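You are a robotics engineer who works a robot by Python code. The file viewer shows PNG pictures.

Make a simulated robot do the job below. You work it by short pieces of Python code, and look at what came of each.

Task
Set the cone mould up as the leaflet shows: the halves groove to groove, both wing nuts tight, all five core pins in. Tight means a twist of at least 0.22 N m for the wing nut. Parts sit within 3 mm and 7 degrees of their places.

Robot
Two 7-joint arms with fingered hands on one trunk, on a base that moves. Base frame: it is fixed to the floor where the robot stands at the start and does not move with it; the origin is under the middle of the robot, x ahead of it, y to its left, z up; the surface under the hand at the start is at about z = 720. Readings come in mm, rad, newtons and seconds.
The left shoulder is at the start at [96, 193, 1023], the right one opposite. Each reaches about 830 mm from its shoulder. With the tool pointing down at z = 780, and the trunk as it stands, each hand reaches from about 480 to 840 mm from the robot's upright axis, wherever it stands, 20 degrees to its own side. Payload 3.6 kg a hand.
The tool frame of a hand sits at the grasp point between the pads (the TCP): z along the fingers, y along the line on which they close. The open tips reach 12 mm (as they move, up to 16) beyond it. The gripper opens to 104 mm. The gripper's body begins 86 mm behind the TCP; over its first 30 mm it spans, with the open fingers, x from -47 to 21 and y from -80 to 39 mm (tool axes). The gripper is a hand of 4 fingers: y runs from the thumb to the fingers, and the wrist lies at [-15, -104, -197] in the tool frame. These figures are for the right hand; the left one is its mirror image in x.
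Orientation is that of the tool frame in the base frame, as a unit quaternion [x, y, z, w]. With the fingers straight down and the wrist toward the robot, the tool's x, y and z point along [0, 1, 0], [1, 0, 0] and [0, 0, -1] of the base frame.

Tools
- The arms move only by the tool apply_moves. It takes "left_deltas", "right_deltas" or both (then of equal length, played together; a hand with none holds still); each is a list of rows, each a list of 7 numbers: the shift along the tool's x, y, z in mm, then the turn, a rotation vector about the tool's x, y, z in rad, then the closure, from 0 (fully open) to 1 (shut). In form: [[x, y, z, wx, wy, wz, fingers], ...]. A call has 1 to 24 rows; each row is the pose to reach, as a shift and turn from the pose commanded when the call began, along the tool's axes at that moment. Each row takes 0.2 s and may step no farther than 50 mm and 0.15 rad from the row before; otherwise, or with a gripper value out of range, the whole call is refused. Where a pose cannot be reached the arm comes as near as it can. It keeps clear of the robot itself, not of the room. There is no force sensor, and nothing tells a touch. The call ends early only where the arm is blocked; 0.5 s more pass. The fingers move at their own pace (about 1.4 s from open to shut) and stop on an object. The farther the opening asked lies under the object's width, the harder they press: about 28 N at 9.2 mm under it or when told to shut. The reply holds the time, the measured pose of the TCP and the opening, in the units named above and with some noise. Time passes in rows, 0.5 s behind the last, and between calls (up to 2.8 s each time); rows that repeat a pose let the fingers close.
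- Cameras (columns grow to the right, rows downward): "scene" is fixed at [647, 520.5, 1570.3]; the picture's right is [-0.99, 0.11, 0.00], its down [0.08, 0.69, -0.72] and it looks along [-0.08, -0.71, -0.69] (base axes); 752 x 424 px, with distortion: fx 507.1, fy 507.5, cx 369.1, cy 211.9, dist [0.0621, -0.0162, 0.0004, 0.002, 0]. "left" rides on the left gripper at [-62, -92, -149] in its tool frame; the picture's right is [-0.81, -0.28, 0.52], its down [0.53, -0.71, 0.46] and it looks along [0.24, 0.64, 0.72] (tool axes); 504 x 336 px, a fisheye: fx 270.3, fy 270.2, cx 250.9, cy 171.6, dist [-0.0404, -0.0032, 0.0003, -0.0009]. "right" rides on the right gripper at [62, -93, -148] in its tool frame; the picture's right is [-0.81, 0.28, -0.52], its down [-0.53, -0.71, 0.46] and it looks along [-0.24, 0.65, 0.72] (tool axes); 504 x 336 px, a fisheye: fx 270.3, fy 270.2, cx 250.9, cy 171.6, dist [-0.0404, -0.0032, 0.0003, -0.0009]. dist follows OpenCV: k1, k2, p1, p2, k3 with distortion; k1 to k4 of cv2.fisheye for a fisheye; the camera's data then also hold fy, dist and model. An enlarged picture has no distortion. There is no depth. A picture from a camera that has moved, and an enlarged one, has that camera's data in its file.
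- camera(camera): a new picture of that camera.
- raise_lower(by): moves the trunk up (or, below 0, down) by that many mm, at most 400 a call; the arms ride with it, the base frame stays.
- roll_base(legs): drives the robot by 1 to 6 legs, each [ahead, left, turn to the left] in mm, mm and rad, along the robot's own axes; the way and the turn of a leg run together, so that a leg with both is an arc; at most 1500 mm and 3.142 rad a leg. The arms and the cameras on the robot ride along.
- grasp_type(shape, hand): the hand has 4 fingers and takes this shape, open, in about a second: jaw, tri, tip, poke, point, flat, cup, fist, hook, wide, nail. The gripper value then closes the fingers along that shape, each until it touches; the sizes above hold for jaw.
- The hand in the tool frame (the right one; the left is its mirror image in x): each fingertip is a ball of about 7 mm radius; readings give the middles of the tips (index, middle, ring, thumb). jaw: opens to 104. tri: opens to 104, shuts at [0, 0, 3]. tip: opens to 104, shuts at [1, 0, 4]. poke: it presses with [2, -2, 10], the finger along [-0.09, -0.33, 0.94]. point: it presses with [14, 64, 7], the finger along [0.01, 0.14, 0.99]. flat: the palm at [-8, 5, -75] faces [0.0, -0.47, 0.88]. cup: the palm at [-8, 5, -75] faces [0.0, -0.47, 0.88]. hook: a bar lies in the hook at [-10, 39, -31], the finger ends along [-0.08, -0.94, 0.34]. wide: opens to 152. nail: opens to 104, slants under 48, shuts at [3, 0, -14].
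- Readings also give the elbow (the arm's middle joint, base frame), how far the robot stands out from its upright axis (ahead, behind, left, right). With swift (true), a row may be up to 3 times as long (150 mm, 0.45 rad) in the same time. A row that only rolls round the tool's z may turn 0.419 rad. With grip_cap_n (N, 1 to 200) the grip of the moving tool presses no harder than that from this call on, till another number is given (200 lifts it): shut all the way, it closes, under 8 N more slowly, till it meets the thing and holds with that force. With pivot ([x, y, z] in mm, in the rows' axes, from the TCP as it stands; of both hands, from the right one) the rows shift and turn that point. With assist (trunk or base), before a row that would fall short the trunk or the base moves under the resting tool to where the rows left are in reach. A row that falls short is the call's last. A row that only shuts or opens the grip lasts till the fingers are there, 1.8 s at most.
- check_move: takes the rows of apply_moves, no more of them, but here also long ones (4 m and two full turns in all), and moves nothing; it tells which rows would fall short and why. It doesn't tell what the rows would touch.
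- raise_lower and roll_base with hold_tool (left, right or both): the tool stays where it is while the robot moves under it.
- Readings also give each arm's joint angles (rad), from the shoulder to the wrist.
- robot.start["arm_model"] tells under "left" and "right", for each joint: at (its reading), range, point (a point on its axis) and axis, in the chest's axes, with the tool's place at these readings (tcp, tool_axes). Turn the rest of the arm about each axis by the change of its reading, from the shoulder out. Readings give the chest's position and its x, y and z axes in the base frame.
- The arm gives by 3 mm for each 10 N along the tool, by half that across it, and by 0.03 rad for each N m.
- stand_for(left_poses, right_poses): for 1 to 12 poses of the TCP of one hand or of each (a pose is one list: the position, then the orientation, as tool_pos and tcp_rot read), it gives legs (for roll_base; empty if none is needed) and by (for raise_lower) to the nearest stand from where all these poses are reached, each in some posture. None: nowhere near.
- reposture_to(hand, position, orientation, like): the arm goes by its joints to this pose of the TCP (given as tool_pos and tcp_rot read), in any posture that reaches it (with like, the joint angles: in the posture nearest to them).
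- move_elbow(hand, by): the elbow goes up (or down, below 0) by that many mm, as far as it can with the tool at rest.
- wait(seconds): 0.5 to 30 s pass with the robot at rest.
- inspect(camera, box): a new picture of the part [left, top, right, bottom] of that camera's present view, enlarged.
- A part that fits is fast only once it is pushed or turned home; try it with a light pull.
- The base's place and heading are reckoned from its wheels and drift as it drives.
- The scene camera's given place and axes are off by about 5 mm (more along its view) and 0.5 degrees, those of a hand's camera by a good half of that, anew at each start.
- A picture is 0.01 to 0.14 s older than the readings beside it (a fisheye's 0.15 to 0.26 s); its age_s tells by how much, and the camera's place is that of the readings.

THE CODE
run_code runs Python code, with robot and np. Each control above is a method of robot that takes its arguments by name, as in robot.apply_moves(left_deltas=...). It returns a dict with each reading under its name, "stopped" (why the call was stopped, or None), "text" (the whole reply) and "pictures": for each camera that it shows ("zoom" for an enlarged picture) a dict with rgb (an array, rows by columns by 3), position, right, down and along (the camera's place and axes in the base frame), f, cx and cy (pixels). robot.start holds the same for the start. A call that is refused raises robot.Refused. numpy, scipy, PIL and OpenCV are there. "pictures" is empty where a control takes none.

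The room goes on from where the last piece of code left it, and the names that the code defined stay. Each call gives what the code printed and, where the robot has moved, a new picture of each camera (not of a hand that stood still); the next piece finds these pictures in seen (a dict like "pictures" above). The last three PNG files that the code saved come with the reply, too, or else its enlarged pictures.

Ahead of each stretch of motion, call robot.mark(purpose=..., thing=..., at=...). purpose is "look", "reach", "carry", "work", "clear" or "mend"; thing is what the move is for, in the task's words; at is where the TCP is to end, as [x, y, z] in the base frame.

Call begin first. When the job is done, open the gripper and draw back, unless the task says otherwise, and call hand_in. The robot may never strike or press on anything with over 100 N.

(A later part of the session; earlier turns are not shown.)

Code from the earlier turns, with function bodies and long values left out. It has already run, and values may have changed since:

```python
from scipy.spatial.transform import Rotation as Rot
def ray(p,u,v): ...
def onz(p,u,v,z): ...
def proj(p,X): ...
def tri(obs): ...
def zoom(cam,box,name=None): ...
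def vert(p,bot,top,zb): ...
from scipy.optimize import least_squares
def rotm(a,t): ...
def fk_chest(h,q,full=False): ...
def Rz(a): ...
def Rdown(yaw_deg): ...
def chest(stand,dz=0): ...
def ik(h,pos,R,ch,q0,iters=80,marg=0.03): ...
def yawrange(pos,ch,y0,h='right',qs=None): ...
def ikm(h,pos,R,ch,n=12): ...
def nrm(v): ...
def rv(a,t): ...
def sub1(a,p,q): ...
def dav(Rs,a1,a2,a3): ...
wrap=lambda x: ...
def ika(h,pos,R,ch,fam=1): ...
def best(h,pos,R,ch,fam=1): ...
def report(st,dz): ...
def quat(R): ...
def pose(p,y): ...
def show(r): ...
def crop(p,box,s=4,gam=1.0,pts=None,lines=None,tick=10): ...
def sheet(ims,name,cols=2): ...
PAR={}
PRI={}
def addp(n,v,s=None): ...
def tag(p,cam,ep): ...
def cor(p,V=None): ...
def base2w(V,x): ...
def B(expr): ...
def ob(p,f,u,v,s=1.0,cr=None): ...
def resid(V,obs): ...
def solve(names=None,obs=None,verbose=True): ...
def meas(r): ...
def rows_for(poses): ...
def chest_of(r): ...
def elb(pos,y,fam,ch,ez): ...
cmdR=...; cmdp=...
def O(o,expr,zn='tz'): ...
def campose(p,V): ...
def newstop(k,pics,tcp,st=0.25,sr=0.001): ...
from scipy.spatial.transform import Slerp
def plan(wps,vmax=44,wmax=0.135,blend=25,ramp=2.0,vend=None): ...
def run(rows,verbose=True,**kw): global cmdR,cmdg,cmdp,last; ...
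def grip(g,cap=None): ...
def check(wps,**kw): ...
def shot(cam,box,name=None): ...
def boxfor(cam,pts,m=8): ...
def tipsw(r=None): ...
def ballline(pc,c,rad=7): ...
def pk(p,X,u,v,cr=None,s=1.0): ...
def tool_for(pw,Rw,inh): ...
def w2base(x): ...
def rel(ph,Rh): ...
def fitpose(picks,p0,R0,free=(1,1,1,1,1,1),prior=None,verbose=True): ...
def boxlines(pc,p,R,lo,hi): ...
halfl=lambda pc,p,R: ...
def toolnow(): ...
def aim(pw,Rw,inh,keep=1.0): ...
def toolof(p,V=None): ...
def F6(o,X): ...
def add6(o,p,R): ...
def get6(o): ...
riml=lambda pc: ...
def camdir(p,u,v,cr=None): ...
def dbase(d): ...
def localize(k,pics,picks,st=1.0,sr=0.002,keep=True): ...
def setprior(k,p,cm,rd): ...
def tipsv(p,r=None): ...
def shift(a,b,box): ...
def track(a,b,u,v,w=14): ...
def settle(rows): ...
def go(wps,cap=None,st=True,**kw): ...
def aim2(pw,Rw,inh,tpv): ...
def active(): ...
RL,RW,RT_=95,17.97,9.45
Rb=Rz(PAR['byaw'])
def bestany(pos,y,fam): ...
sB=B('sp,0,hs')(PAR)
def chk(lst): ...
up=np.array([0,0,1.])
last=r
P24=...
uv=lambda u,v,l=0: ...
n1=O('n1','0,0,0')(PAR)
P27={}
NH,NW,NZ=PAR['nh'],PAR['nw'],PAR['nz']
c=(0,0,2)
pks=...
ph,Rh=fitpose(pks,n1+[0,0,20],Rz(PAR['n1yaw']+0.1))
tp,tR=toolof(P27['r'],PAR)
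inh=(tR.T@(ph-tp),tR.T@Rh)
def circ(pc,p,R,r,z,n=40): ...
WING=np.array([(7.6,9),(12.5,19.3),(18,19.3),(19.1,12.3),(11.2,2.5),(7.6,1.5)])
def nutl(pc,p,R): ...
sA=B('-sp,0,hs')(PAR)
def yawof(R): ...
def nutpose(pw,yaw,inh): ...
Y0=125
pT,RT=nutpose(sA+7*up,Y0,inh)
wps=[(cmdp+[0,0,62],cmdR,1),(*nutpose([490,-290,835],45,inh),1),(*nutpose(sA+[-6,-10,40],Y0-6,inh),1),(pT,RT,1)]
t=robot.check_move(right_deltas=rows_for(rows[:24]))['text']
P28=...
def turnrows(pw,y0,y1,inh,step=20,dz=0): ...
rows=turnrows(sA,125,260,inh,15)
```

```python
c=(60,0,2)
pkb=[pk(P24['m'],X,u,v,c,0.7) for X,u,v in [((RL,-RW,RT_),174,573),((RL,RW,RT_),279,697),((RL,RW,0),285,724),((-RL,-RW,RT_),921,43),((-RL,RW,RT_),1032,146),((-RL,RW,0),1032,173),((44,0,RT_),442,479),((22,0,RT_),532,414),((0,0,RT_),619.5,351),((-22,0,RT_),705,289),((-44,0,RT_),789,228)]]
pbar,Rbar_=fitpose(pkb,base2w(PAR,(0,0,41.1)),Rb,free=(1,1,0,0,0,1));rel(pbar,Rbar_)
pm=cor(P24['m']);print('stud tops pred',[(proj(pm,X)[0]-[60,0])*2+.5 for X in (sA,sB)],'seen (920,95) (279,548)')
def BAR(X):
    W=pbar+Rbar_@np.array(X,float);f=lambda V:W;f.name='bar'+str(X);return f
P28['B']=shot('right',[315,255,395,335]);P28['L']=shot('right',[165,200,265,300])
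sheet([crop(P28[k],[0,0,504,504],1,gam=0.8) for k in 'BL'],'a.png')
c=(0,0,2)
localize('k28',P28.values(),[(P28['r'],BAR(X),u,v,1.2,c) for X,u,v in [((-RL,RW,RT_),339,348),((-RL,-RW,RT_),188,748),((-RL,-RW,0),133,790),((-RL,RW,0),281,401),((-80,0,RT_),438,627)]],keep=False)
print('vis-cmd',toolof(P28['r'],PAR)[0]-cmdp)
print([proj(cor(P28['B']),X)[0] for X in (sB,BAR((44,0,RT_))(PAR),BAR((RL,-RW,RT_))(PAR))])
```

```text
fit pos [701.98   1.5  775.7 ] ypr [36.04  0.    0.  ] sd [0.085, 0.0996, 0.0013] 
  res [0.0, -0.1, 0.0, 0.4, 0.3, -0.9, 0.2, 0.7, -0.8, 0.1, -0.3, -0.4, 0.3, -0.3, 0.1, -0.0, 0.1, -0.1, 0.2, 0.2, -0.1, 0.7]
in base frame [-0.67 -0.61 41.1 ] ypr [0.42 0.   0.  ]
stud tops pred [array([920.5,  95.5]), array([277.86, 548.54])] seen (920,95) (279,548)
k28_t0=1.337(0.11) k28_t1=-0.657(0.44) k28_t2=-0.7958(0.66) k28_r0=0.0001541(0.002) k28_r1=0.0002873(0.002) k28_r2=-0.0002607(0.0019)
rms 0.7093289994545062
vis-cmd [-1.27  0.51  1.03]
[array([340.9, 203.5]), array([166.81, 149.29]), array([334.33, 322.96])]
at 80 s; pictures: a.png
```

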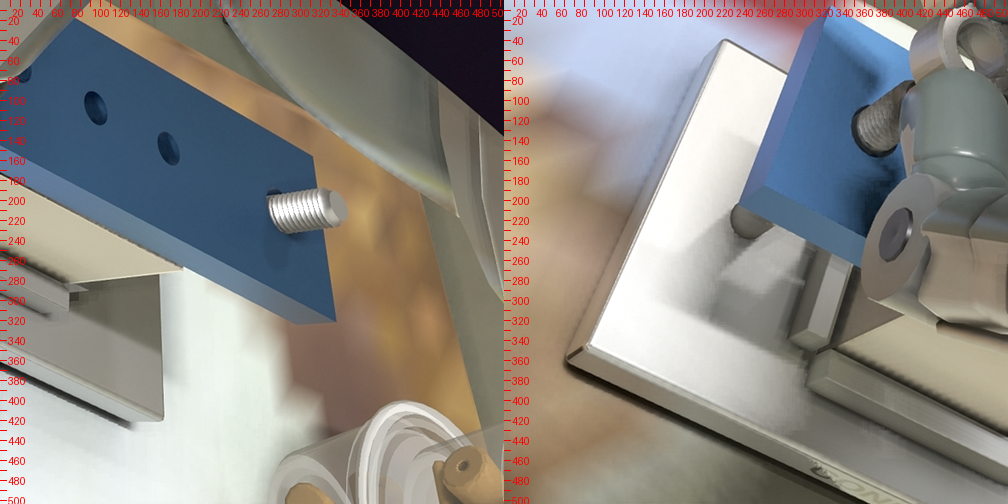

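```python
localize('k28',P28.values(),[(P28['r'],BAR(X),u,v,1.2,c) for X,u,v in [((-RL,RW,RT_),339,348),((-RL,-RW,RT_),188,748),((-RL,-RW,0),133,790),((-RL,RW,0),281,401),((-80,0,RT_),438,627)]]+[(P28['B'],B('sp,0,hs'),338,208,2.0),(P28['B'],BAR((44,0,RT_)),168.5,148,1.2),(P28['B'],BAR((22,0,RT_)),95.5,108,1.2),(P28['B'],BAR((RL,-RW,RT_)),336,322,1.2),(P28['r'],B('-sp,0,0'),314,1646/2,2.0,c)],keep=False)
tpv=toolof(P28['r'],PAR);print('vis-cmd',tpv[0]-cmdp)
ph,Rh=tpv[0]+tpv[1]@inh[0],tpv[1]@inh[1]
pc=cor(P28['r']);print('hub top pred',proj(pc,ph+Rh@[0,0,NH])[0]*2+.5,'seen (679,438)')
print('nut rel stud top',ph-sA,'axis',Rh[:,2])
studl=lambda pc,s:[circ(pc,s,np.eye(3),3,0),circ(pc,s,np.eye(3),4,-1.2),circ(pc,s,np.eye(3),4,-15.1)]
crop(P28['r'],[170,130,430,380],4,gam=0.8,tick=0,lines=nutl(pc,ph,Rh)+studl(pc,sA)).save('a.png')
```

```text
k28_t0=1.332(0.088) k28_t1=-0.6902(0.24) k28_t2=-0.8271(0.34) k28_r0=-0.0006977(0.0019) k28_r1=0.001622(0.0018) k28_r2=-0.0007392(0.0012)
rms 8.289939023843845
  out right sp,0,hs 338 208 [ 4.07 -5.1 ]
  out right -sp,0,0 156.8 411.2 [-73.62  -2.86]
vis-cmd [-1.28  0.48  1.01]
hub top pred [669.26 441.85] seen (679,438)
nut rel stud top [-1.29  0.45  7.99] axis [-0. -0.  1.]
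at 80 s; pictures: a.png
```

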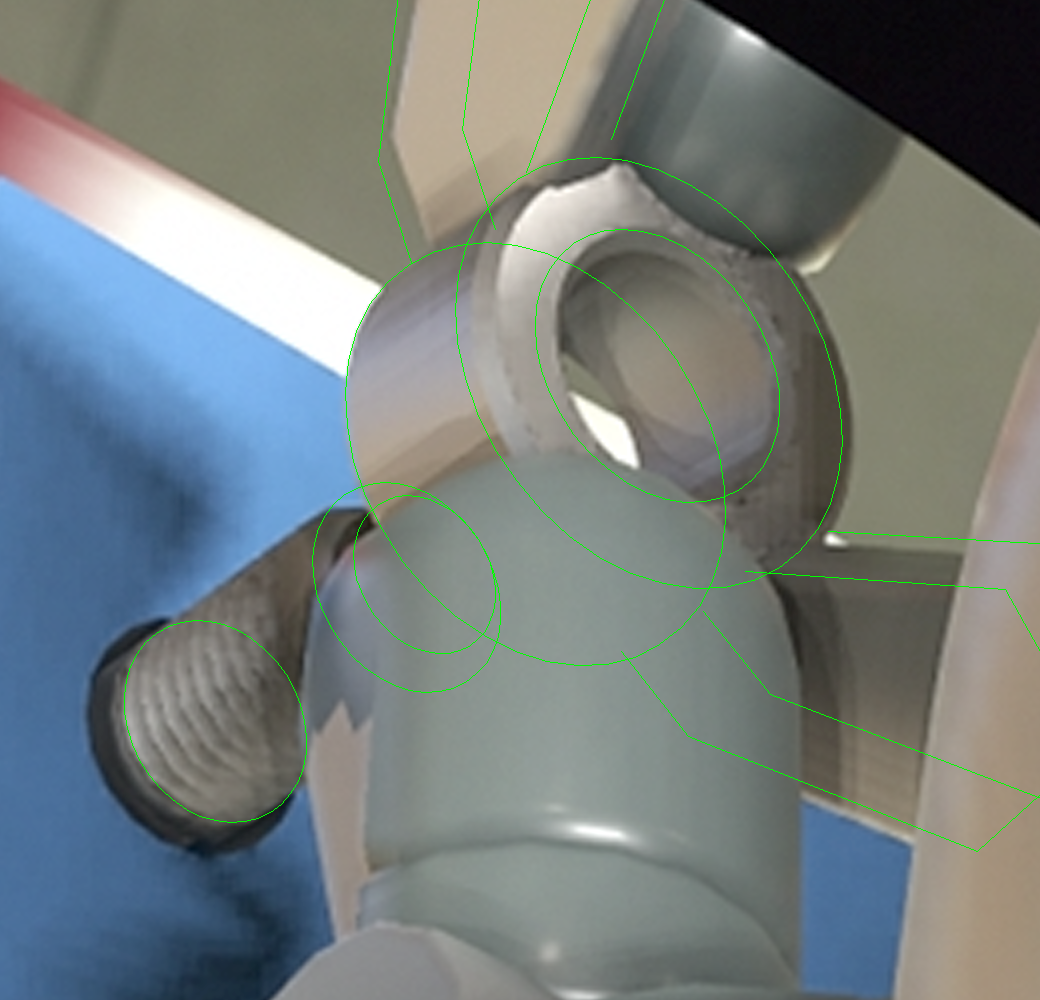

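```python
def pcirc(r,z,n=120): t=np.linspace(0,2*np.pi,n);return np.c_[r*np.cos(t),r*np.sin(t),np.full(n,z)]
def seg(a,b): return np.linspace(np.array(a,float),np.array(b,float),20)
def curvedist(uv,q):
    a=uv[:-1];d=uv[1:]-a;t=np.clip(((q-a)*d).sum(1)/np.maximum((d*d).sum(1),1e-12),0,1);e=q-(a+t[:,None]*d);i=np.argmin((e*e).sum(1))
    return np.sign(d[i,0]*e[i,1]-d[i,1]*e[i,0])*np.linalg.norm(e[i])
def fitcurves(items,p0,R0,piv,prior):
    cs={id(q[0]):cor(q[0]) for q in items};c0=p0+R0@np.array(piv,float)
    def un(x): D=Rot.from_rotvec(x[3:]).as_matrix();return c0+x[:3]+D@(p0-c0),D@R0
    def F(x):
        p,R=un(x);e=[]
        for q,X,u,v,s in items:
            uv=proj(cs[id(q)],np.atleast_2d(X)@R.T+p)
            e+=list((uv[0]-(u,v))/s) if len(uv)==1 else [curvedist(uv,np.array([u,v]))/s]
        return np.r_[e,x/np.array(prior)]
    r=least_squares(F,np.zeros(6),x_scale=[1,1,1,.03,.03,.03],diff_step=None,loss='soft_l1',f_scale=2)
    print('move',r.x[:3],'turn deg',np.degrees(r.x[3:]),'res',np.round(r.fun[:-6],1).tolist());return un(r.x)
c4=(170,130,4);q=P28['r']
ys=1 if (Rh.T@(cor(q)['position']-ph))[1]>0 else -1
it=[pk(q,pcirc(7.9,0.3),u,v,c4) for u,v in [(346,400),(364,312),(364,480)]]+[pk(q,pcirc(7.9,NH-0.4),u,v,c4) for u,v in [(852,430),(836,345),(826,522),(474,330)]]
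it+=[pk(q,pcirc(5,NH),u,v,c4,1.5) for u,v in [(557,330),(625,249),(795,420)]]
it+=[pk(q,(11.2,2.1*ys,2.5),392,135,c4,1.5),pk(q,seg((-7.6,-2.1*ys,9),(-12.5,-2.1*ys,19.3)),950,553,c4,1.5),pk(q,seg((-11.2,2.1*ys,2.5),(-19.1,2.1*ys,12.3)),880,828,c4,1.5)]
ph2,Rh2=fitcurves(it,ph,Rh,(0,0,7),(.4,.4,.4,.08,.08,.08))
print('axis',Rh2[:,2],'tilt',np.degrees(np.arccos(Rh2[2,2])),'bottom rel stud',ph2-sA)
crop(P28['r'],[170,130,430,380],4,gam=0.8,tick=0,lines=nutl(pc,ph2,Rh2)+studl(pc,sA-[0,0,0.8])).save('a.png')
```

```text
move [0.18 0.03 0.44] turn deg [0.29 4.41 0.9 ] res [1.9, 0.8, 1.4, 1.2, 0.6, -0.1, -0.4, -1.1, -3.7, 1.4, 0.2, 1.4, -0.6, -0.1]
axis [ 0.08 -0.01  1.  ] tilt 4.425736141171115 bottom rel stud [-1.65  0.51  8.45]
at 80 s; pictures: a.png
```

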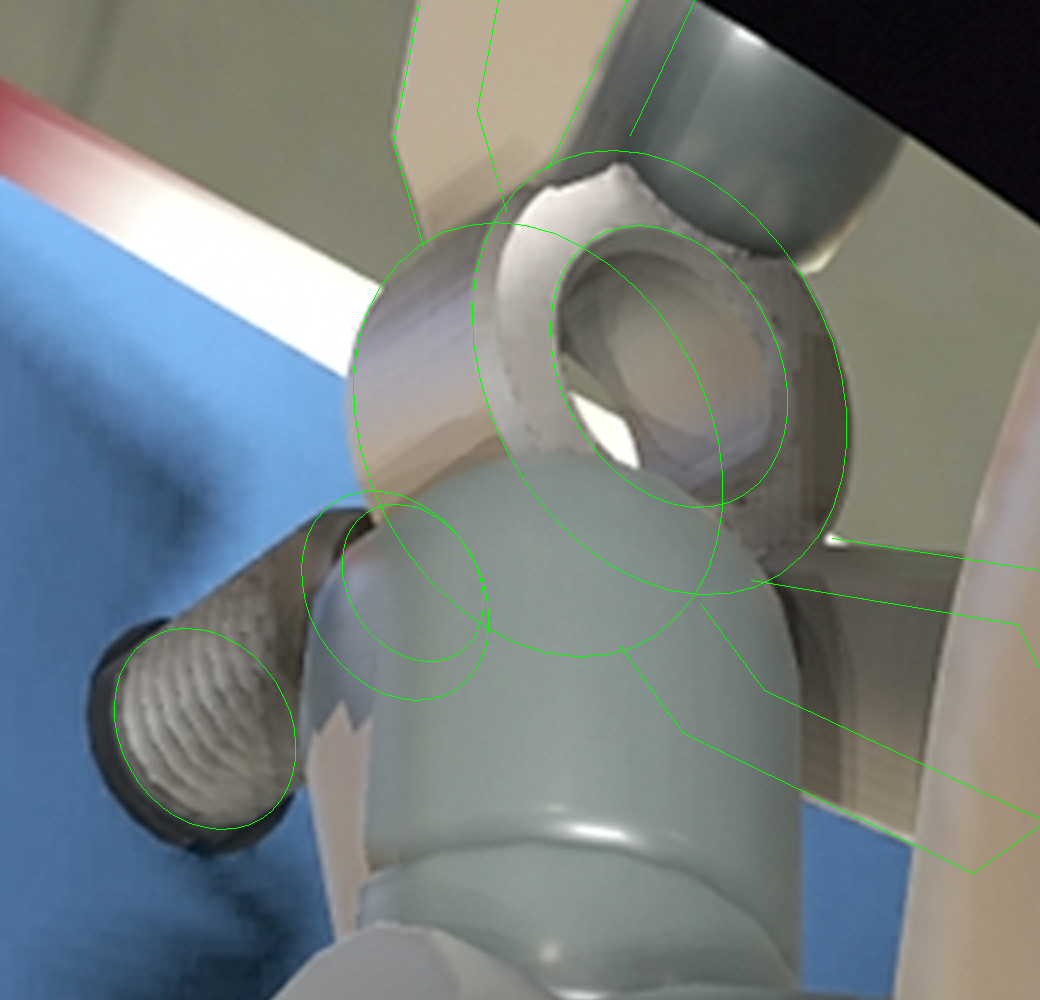

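```python
Rh3=Slerp([0,1],Rot.from_matrix([Rh,Rh2]))(0.85).as_matrix()
inh=(tpv[1].T@(ph2-tpv[0]),tpv[1].T@Rh3);print(inh[0])
sA2=sA-[0,0,0.6]
off=0.8*(cmdp-tpv[0])
def nutcmd(dz,yaw,s=None):
    p,R=nutpose((sA2 if s is None else s)+[0,0,dz],yaw,inh);return p+off,R
robot.mark(purpose='carry',thing='first wing nut',at=nutcmd(-2.5,125)[0].tolist())
r=go([(*nutcmd(3,125),1),(*nutcmd(-2.5,125),1)],vmax=2.5,wmax=0.035,blend=1)
def look28(k):
    P={};P['r']=shot('right',[195,165,295,265]);P['B']=shot('right',[315,255,395,335]);P['L']=shot('right',[165,200,265,300]);return P
P29=look28('k29')
crop(P29['r'],[100,130,430,440],3,gam=0.8).save('a.png');sheet([crop(P29[k],[0,0,504,504],1,gam=0.8) for k in 'BL'],'b.png')
```

```text
[ 3.59 -0.59 -8.35]
t 81.3 pos [641.4 -41.6 787.8] err [ 0.39  0.11 -0.4 ] rot err [0.0003, 0.0021, -0.001] open 10.8 g 1
  tips [[3.4, 11.9, -14.3], [-8.9, -3.0, -58.2], [-24.6, -5.3, -65.2], [3.4, -13.9, -15.5]] q [1.307, 0.948, -0.761, 1.445, -1.363, 1.744, 1.328] elbow [423.4, -191.6, 985.6] chest z 1127.8
at 81 s; pictures: scene, right, a.png, b.png
```

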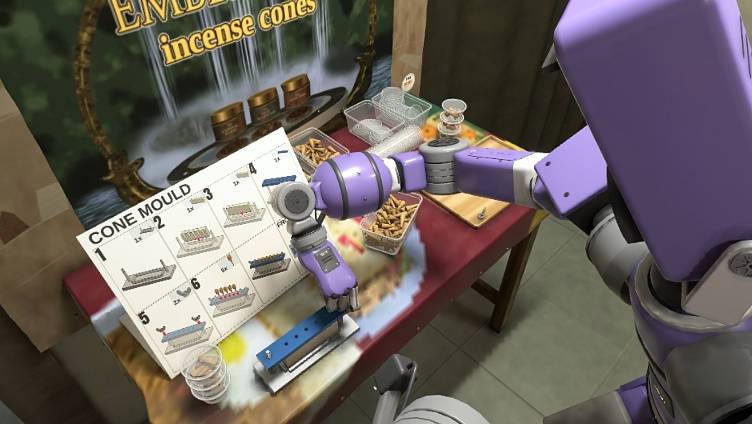

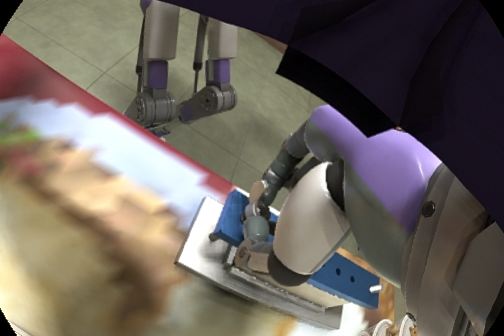

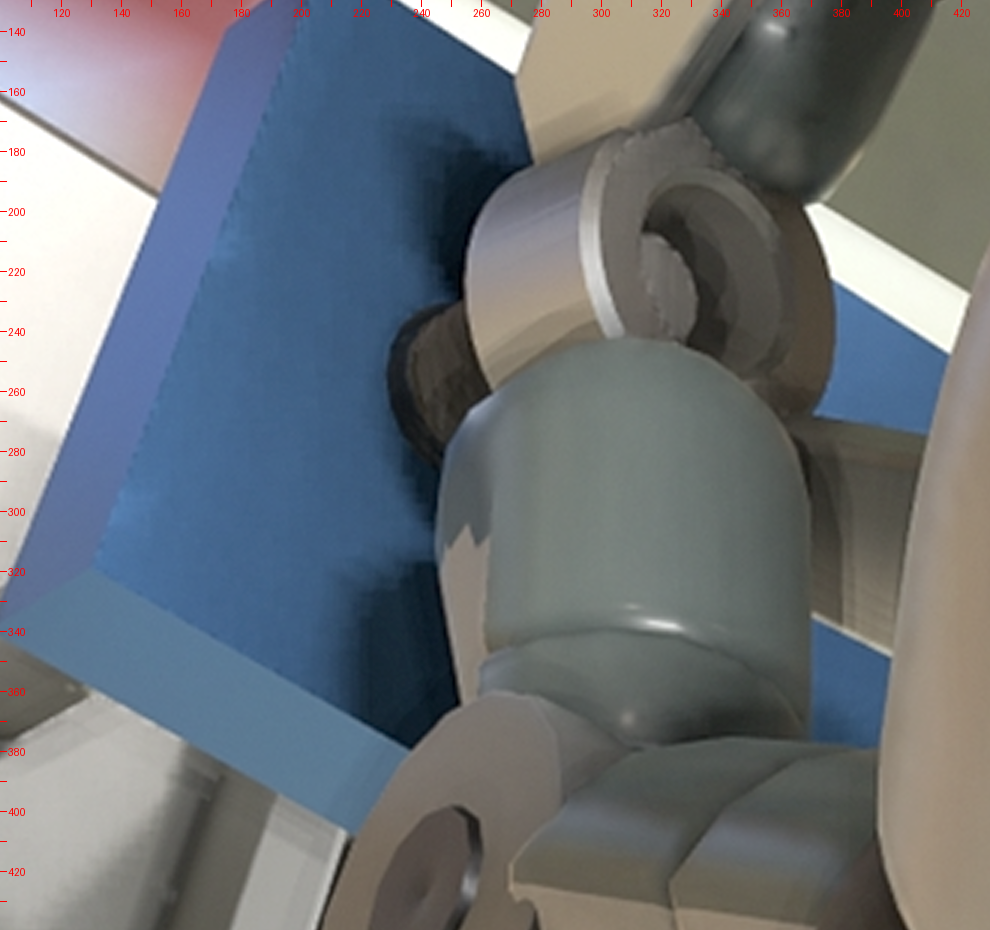

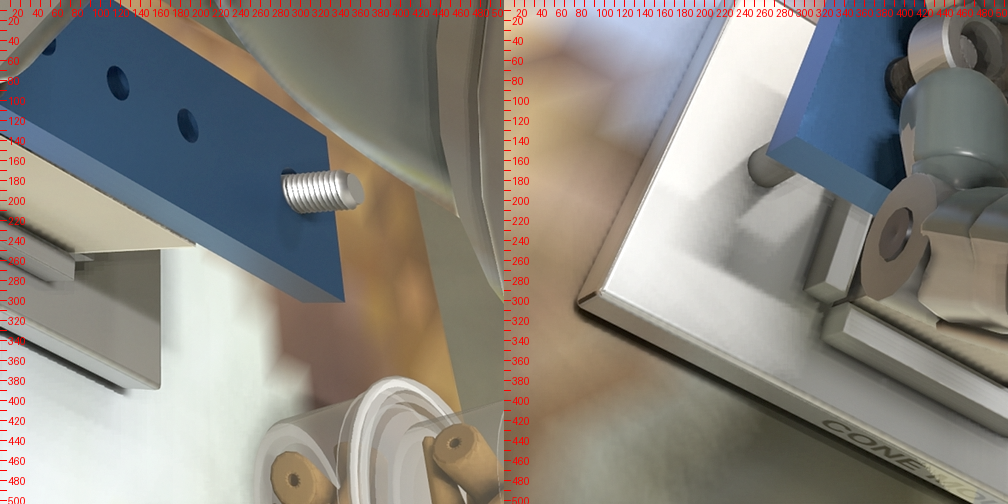

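```python
P29['s']=shot('scene',[305,265,375,330])
localize('k29',P29.values(),[(P29['r'],BAR((-RL,-RW,RT_)),92,568,1.2,(100,130,3)),(P29['L'],BAR((-RL,-RW,0)),768-504,151,1.2),(P29['L'],B('-pl-rt,-sl,0'),805-504,289,1.5),(P29['L'],B('-ll,-pw-rt,0'),826-504,337,1.5),(P29['B'],B('sp,0,hs-0.6'),353,191,2.0),(P29['B'],BAR((44,0,RT_)),188,125,1.2),(P29['B'],BAR((22,0,RT_)),118,83,1.2),(P29['B'],BAR((RL,-RW,RT_)),345,302,1.2)],keep=False)
tpv=toolof(P29['r'],PAR);print('vis-cmd',tpv[0]-cmdp)
ph,Rh=tpv[0]+tpv[1]@inh[0],tpv[1]@inh[1];print(ph-sA2,Rh[:,2])
pc=cor(P29['r']);crop(P29['r'],[170,60,430,310],4,gam=0.8,tick=0,lines=nutl(pc,ph,Rh)+studl(pc,sA2)).save('a.png')
```

```text
k29_t0=2.34(0.11) k29_t1=0.6265(0.27) k29_t2=-0.2708(0.37) k29_r0=0.00152(0.002) k29_r1=0.0005548(0.0018) k29_r2=-5.67e-05(0.0012)
rms 1.2678687304562766
vis-cmd [-0.19 -0.18 -0.42]
[ 0.86 -0.57 -3.72] [ 0. -0.  1.]
at 81 s; pictures: a.png
```

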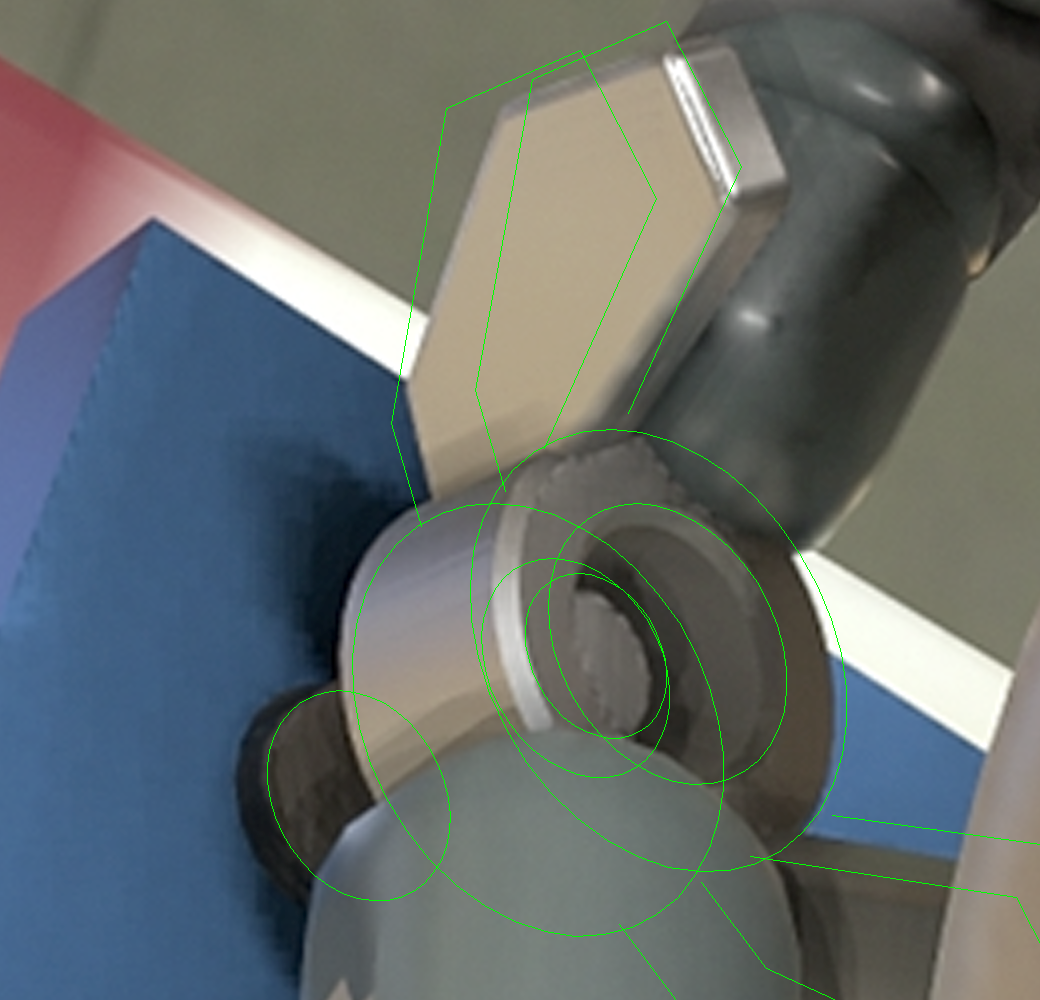

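```python
c4=(170,60,4);q=P29['r']
it=[pk(q,pcirc(7.9,0.3),u,v,c4) for u,v in [(341,660),(360,565),(372,785)]]+[pk(q,pcirc(7.9,NH-0.4),u,v,c4) for u,v in [(835,710),(820,610),(818,800),(492,600),(520,710)]]
it+=[pk(q,(11.2,2.1*ys,2.5),407,382,c4,1.5),pk(q,(NW,0,NZ),727,120,c4,1.0),pk(q,(19.1,2.1*ys,12.3),500,112,c4,1.5),pk(q,seg((-7.6,-2.1*ys,9),(-12.5,-2.1*ys,19.3)),940,856,c4,1.5)]
ph2,Rh2=fitcurves(it,ph,Rh,(0,0,7),(.5,.5,.5,.2,.2,.2))
print('axis',Rh2[:,2],'tilt',np.degrees(np.arccos(Rh2[2,2])),'bottom rel stud',ph2-sA2,'top',ph2+Rh2@[0,0,NH]-sA2)
print('tool axes',tpv[1][:,0],tpv[1][:,1])
crop(P29['r'],[170,60,430,310],4,gam=0.8,tick=0,lines=nutl(pc,ph2,Rh2)).save('a.png')
```

```text
move [-0.09 -0.25  0.41] turn deg [-3.74  5.87 -0.67] res [2.4, 1.4, 2.3, 0.6, 0.7, 1.1, -0.9, -1.6, -0.5, 2.4, 0.2, 0.7, 0.3, -3.7, 0.7]
axis [0.11 0.06 0.99] tilt 7.102495402714683 bottom rel stud [ 0.04 -1.27 -3.26] top [ 0.88 -0.77  4.58]
tool axes [-0.82 -0.57 -0.05] [-0.57  0.82  0.02]
at 81 s; pictures: a.png
```

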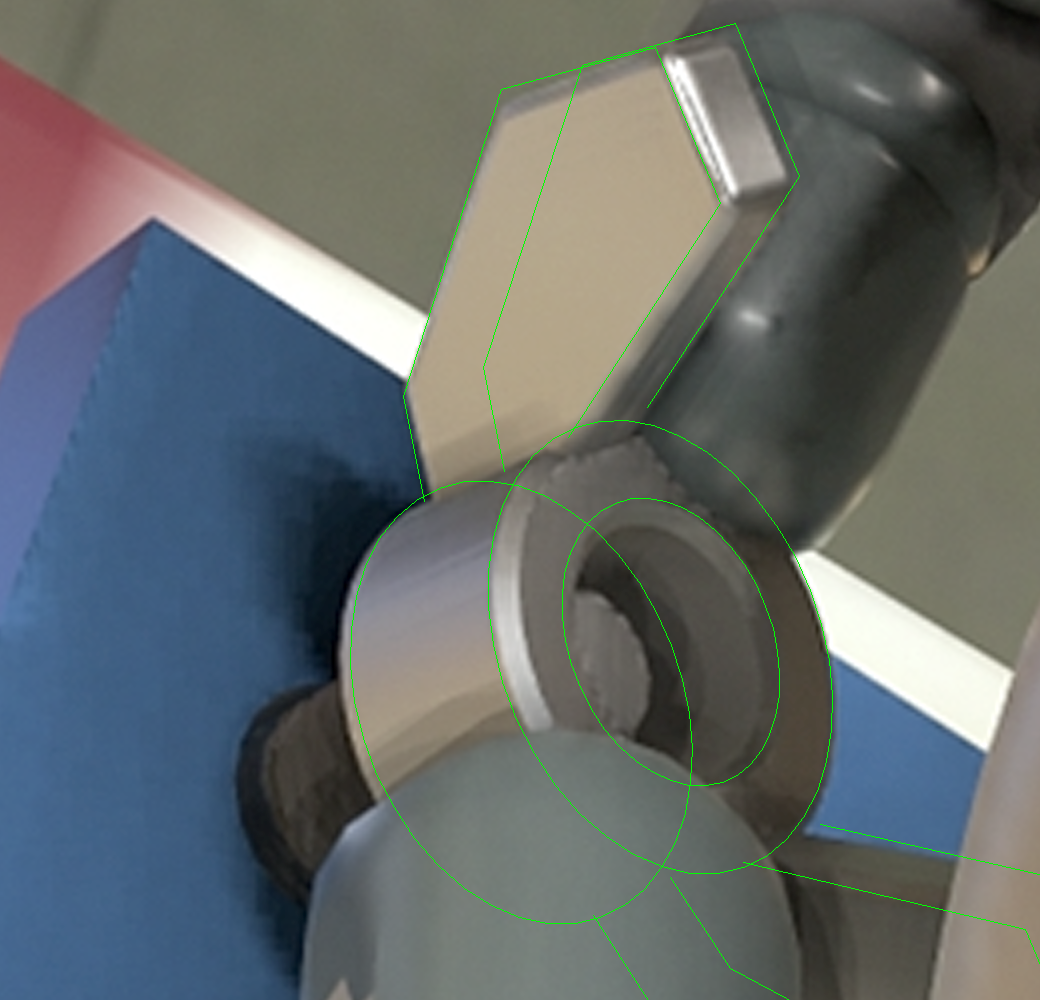

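```python
top=ph2+Rh2@[0,0,7];pin_t=tpv[1].T@(top-tpv[0]);print(pin_t)
inh=(pin_t-inh[1]@[0,0,7],inh[1]);off=np.array([0.1,0.1,0.3])
rows=[(*nutcmd(-3.8,124),1),(*nutcmd(-4.4,120),1)]+[(*nutcmd(-4.4-0.6*k/11,120-7.9*k),1) for k in range(1,12)]
rows=settle(rows)
robot.mark(purpose='work',thing='first wing nut',at=rows[-1][0].tolist())
r=run(rows)
P30={};P30['r']=shot('right',[195,165,295,265]);P30['s']=shot('scene',[315,275,365,322])
crop(P30['r'],[100,50,430,400],3,gam=0.8).save('a.png');crop(P30['s'],[100,0,650,421],2,gam=0.7).save('b.png')
```

```text
[  3.44  -0.61 -15.75]
t 85.0 pos [640.5 -47.6 785.9] err [ 0.23 -0.43 -0.5 ] rot err [0.0038, 0.0018, 0.0027] open 10.6 g 1
  tips [[3.4, 11.9, -14.3], [-8.7, -2.1, -58.7], [-25.0, -3.9, -64.6], [3.5, -14.4, -14.9]] q [0.445, 1.033, -0.021, 2.089, -2.065, 1.052, 3.002] elbow [288.3, -219.0, 953.6] chest z 1128.8
at 85 s; pictures: scene, right, a.png, b.png
```

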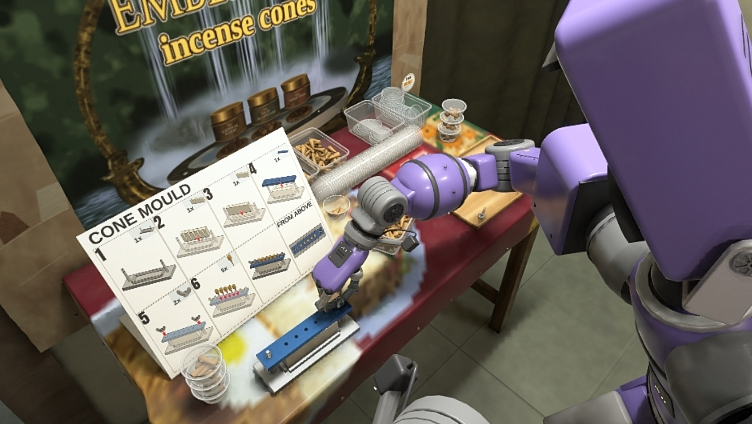

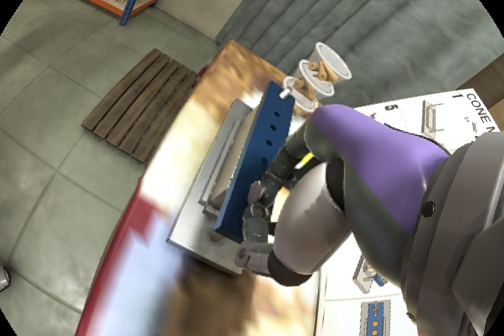

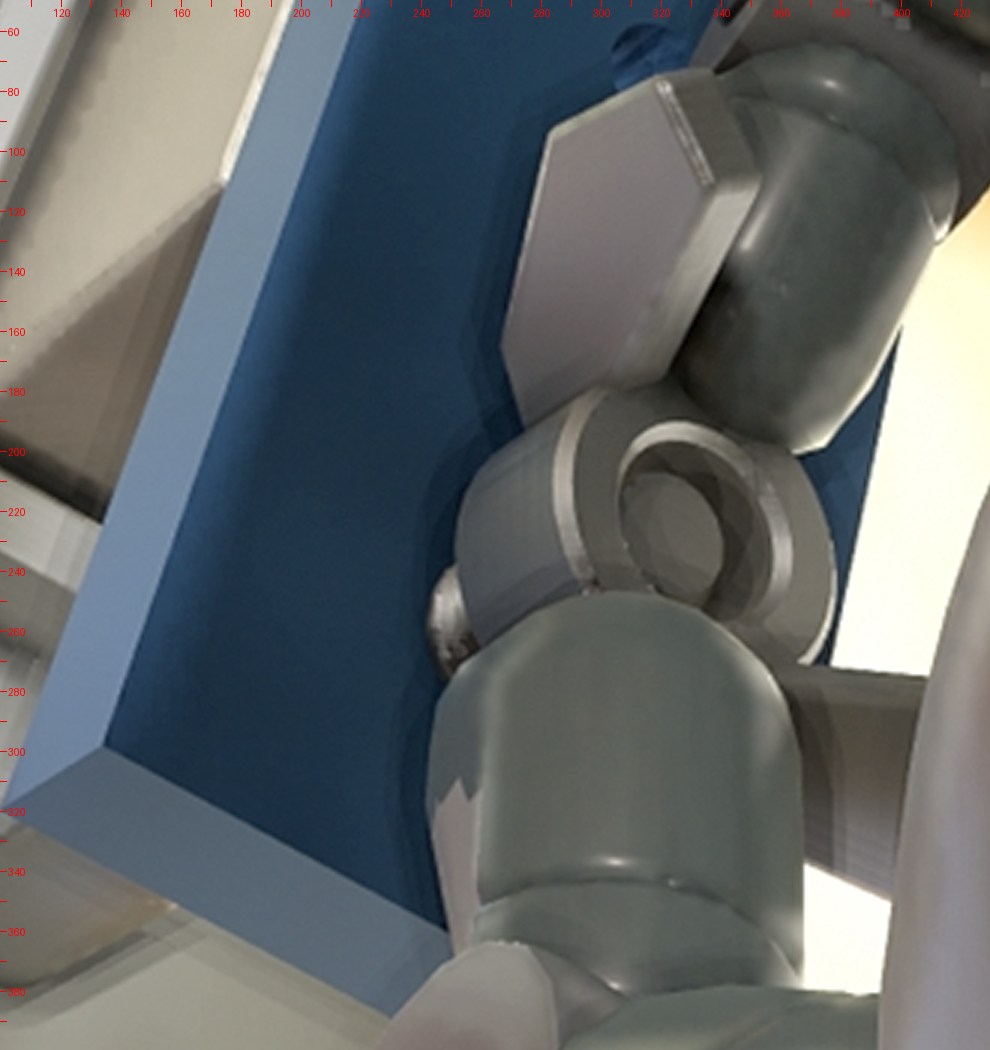

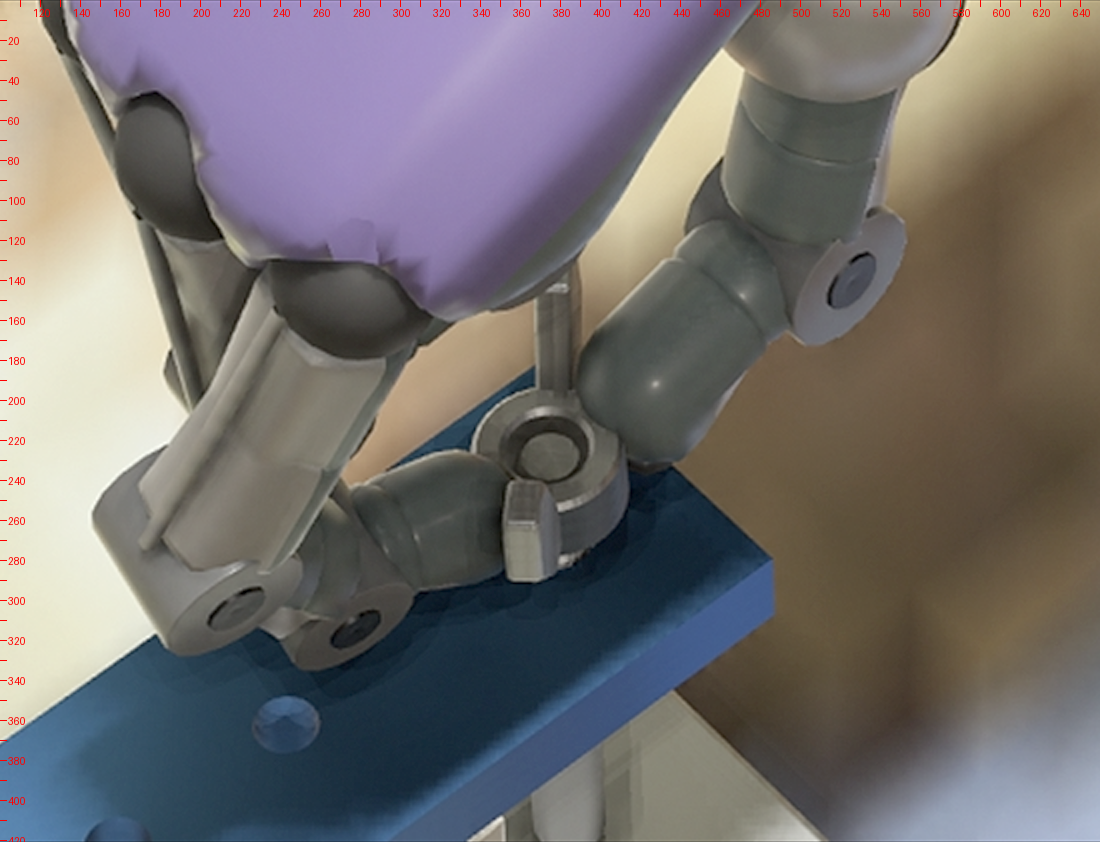

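```python
c3=(100,50,3)
localize('k30',P30.values(),[(P30['r'],BAR((-RL,RW,RT_)),103,744,1.2,c3),(P30['r'],BAR((-44,0,RT_)),650,58,2,c3),(P30['r'],B('-sp,0,hs-0.3'),673,530,1.0,c3)],keep=False)
tpv=toolof(P30['r'],PAR);print('vis-cmd',tpv[0]-cmdp)
c=(100,0,2)
pks=[pk(P30['r'],X,u,v,c3,1.0) for X,u,v in [((0,0,NH),706,520),((NW,0,NZ),708,128)]]+[pk(P30['s'],X,u,v,c,1.0) for X,u,v in [((0,0,NH),549,445),((NW,0,NZ),527,498),((-NW,0,NZ),557,272)]]
ph,Rh=fitpose(pks,sA-[0,0,6],tpv[1]@inh[1]);print('rel stud',ph-sA,'axis',Rh[:,2])
print('stud top pred in scene',(proj(cor(P30['s']),sA)[0]-[100,0])*2+.5,'seen (549,456)')
```

```text
k30_t0=0.1889(0.54) k30_t1=-0.4032(0.16) k30_t2=-0.7172(0.7) k30_r0=-0.0008472(0.0021) k30_r1=-0.0001289(0.002) k30_r2=-0.0002717(0.002)
rms 2.494820450710008
  out right bar(-44, 0, 9.45) 316.3 69.0 [4.91 9.04]
  out right -sp,0,hs-0.3 324.0 226.3 [-1.2  -2.75]
vis-cmd [ 0.17 -0.53 -0.27]
fit pos [637.85 -44.86 793.28] ypr [80.34 -0.44 -1.18] sd [0.2781, 0.1532, 0.1551, 0.0102, 0.0176, 0.009] 
  res [-1.9, 0.3, 0.6, -0.5, -2.3, 1.1, 0.8, 0.5, 0.2, -3.1]
rel stud [ 0.72 -0.65 -6.97] axis [-0.02 -0.    1.  ]
stud top pred in scene [550.4  457.43] seen (549,456)
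at 85 s; pictures: none, as the robot has not moved
```

```python
robot.mark(purpose='work',thing='first wing nut',at=cmdp.tolist())
r=grip(0.74)
P31={};P31['r']=shot('right',[195,165,295,265]);P31['s']=shot('scene',[315,275,365,322])
crop(P31['r'],[100,50,430,400],3,gam=0.8).save('a.png');crop(P31['s'],[100,0,650,421],2,gam=0.7).save('b.png')
```

```text
t 86.5 pos [640.7 -48.1 785.8] err [ 0.43 -0.93 -0.6 ] rot err [0.0038, 0.0019, 0.0036] open 26.5 g 0.74
  tips [[2.7, 21.5, -12.9], [-8.8, -3.7, -48.5], [-24.6, -6.8, -55.7], [1.9, -20.8, -15.1]] q [0.445, 1.033, -0.021, 2.087, -2.063, 1.052, 3.0] elbow [288.3, -219.0, 953.6] chest z 1128.8
at 86 s; pictures: scene, right, a.png, b.png
```

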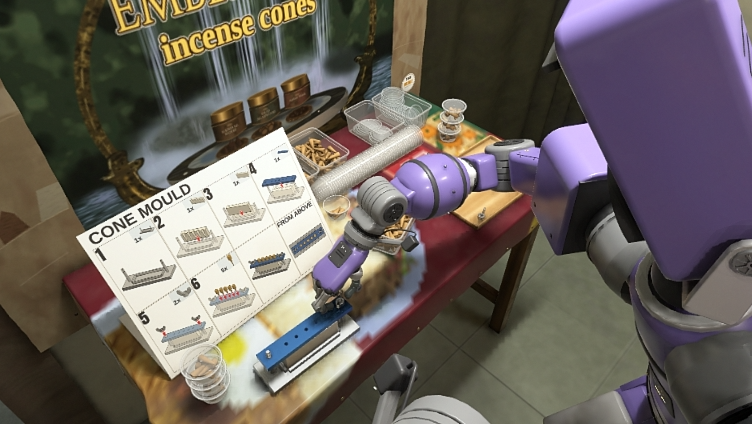

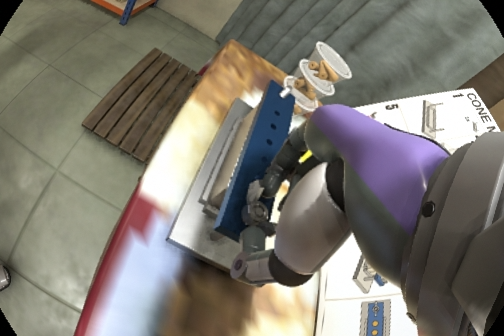

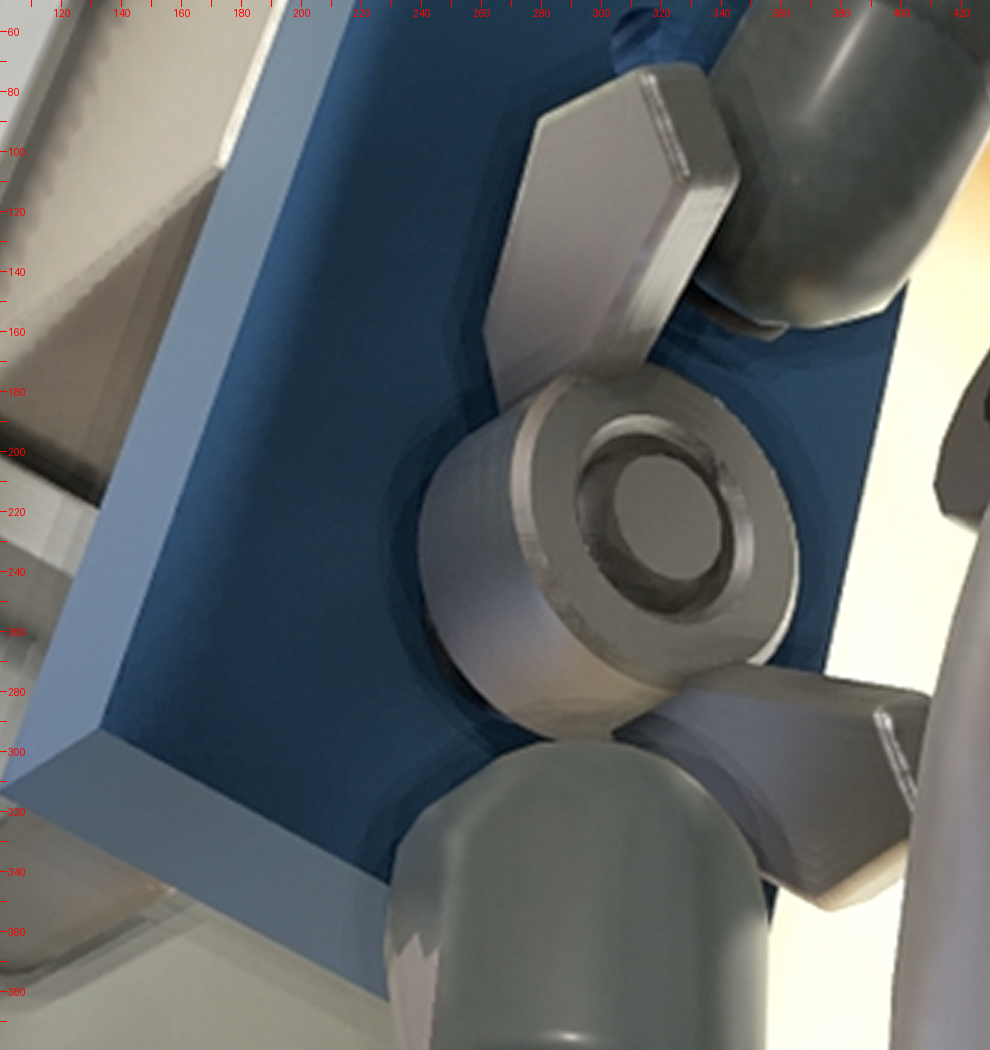

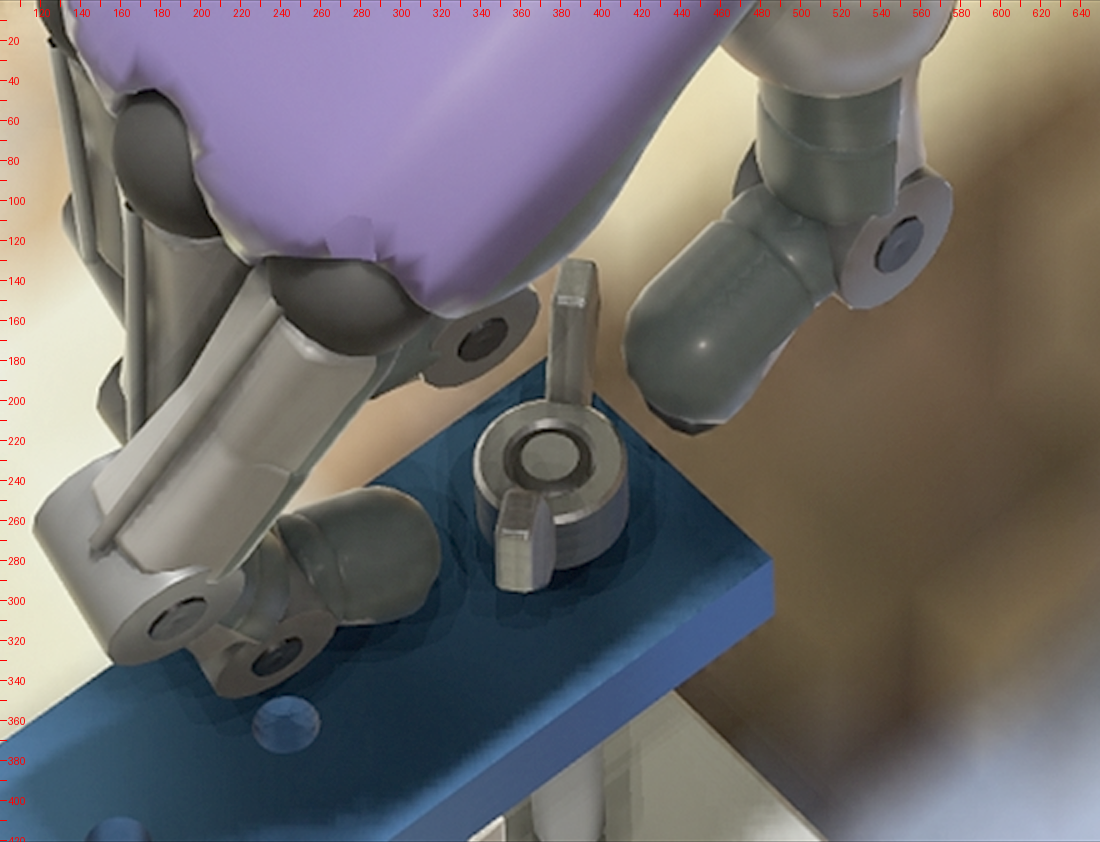

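```python
def nutfit(pks,s,yaw0,z0,verbose=False):
    p,R=fitpose(pks,s+[0,0,z0],Rz(np.radians(yaw0)),free=(0,0,1,0,0,1),verbose=verbose)
    return p[2]-s[2],np.degrees(np.arctan2(R[1,0],R[0,0]))
c=(100,0,2)
print(nutfit([pk(P31['s'],X,u,v,c) for X,u,v in [((0,0,NH),550,459),((NW,0,NZ),519,511),((-NW,0,NZ),575,281)]],sA,80,-8,True))
robot.mark(purpose='reach',thing='first wing nut',at=(sA+[0,0,12]).tolist())
r=go([(cmdp+[0,0,28],cmdR,0.74),(sA+[0,0,38],Rdown(48),0.6)],vmax=25,st=False,blend=10)
r=robot.grasp_type(shape='poke',hand='right');last=r;cmdg=0.0;show(r)
P32={};P32['r']=shot('right',[185,150,315,280]);P32['s']=shot('scene',[300,250,380,325])
crop(P32['r'],[0,0,504,504],2,gam=0.8).save('a.png');crop(P32['s'],[100,0,650,421],2,gam=0.7).save('b.png')
```

```text
fit pos [637.14 -44.21 791.95] ypr [74.82  0.    0.  ] sd [0.1972, 0.0099] 
  res [0.3, 0.4, -0.2, 0.4, -0.1, -0.8]
(np.float64(-8.299474314741815), np.float64(74.8156131426985))
t 87.8 pos [637.7 -45.7 837.6] err [ 0.56 -1.49 -0.65] rot err [-0.004, -0.0049, -0.0035] open 41.0 g 0.6
  tips [[0.8, 28.0, -12.7], [-9.4, -3.9, -46.9], [-24.8, -6.4, -54.4], [0.8, -29.0, -15.4]] q [0.607, 1.108, -0.021, 2.035, -1.728, 1.204, 2.728] elbow [311.3, -227.2, 982.8] chest z 1128.5
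t 89.4 stopped None
R pos [637.8, -45.7, 837.4] yaw 47.80 z-axis [0.0045, 0.0004, -1.0] open 0.2 poke
tips [[1.6, 4.3, 3.9], [-8.8, -3.3, -45.4], [-25.0, -6.7, -48.8], [11.8, 0.2, -38.6]]
q [0.607, 1.108, -0.021, 2.035, -1.728, 1.203, 2.731] elbow [311.3, -227.2, 982.8]
chest [252.1, 242.2, 1128.5] [0.8516, 0.0069, -0.5242] base [191.7, 241.1, 0.012]
at 89 s; pictures: scene, right, a.png, b.png
```

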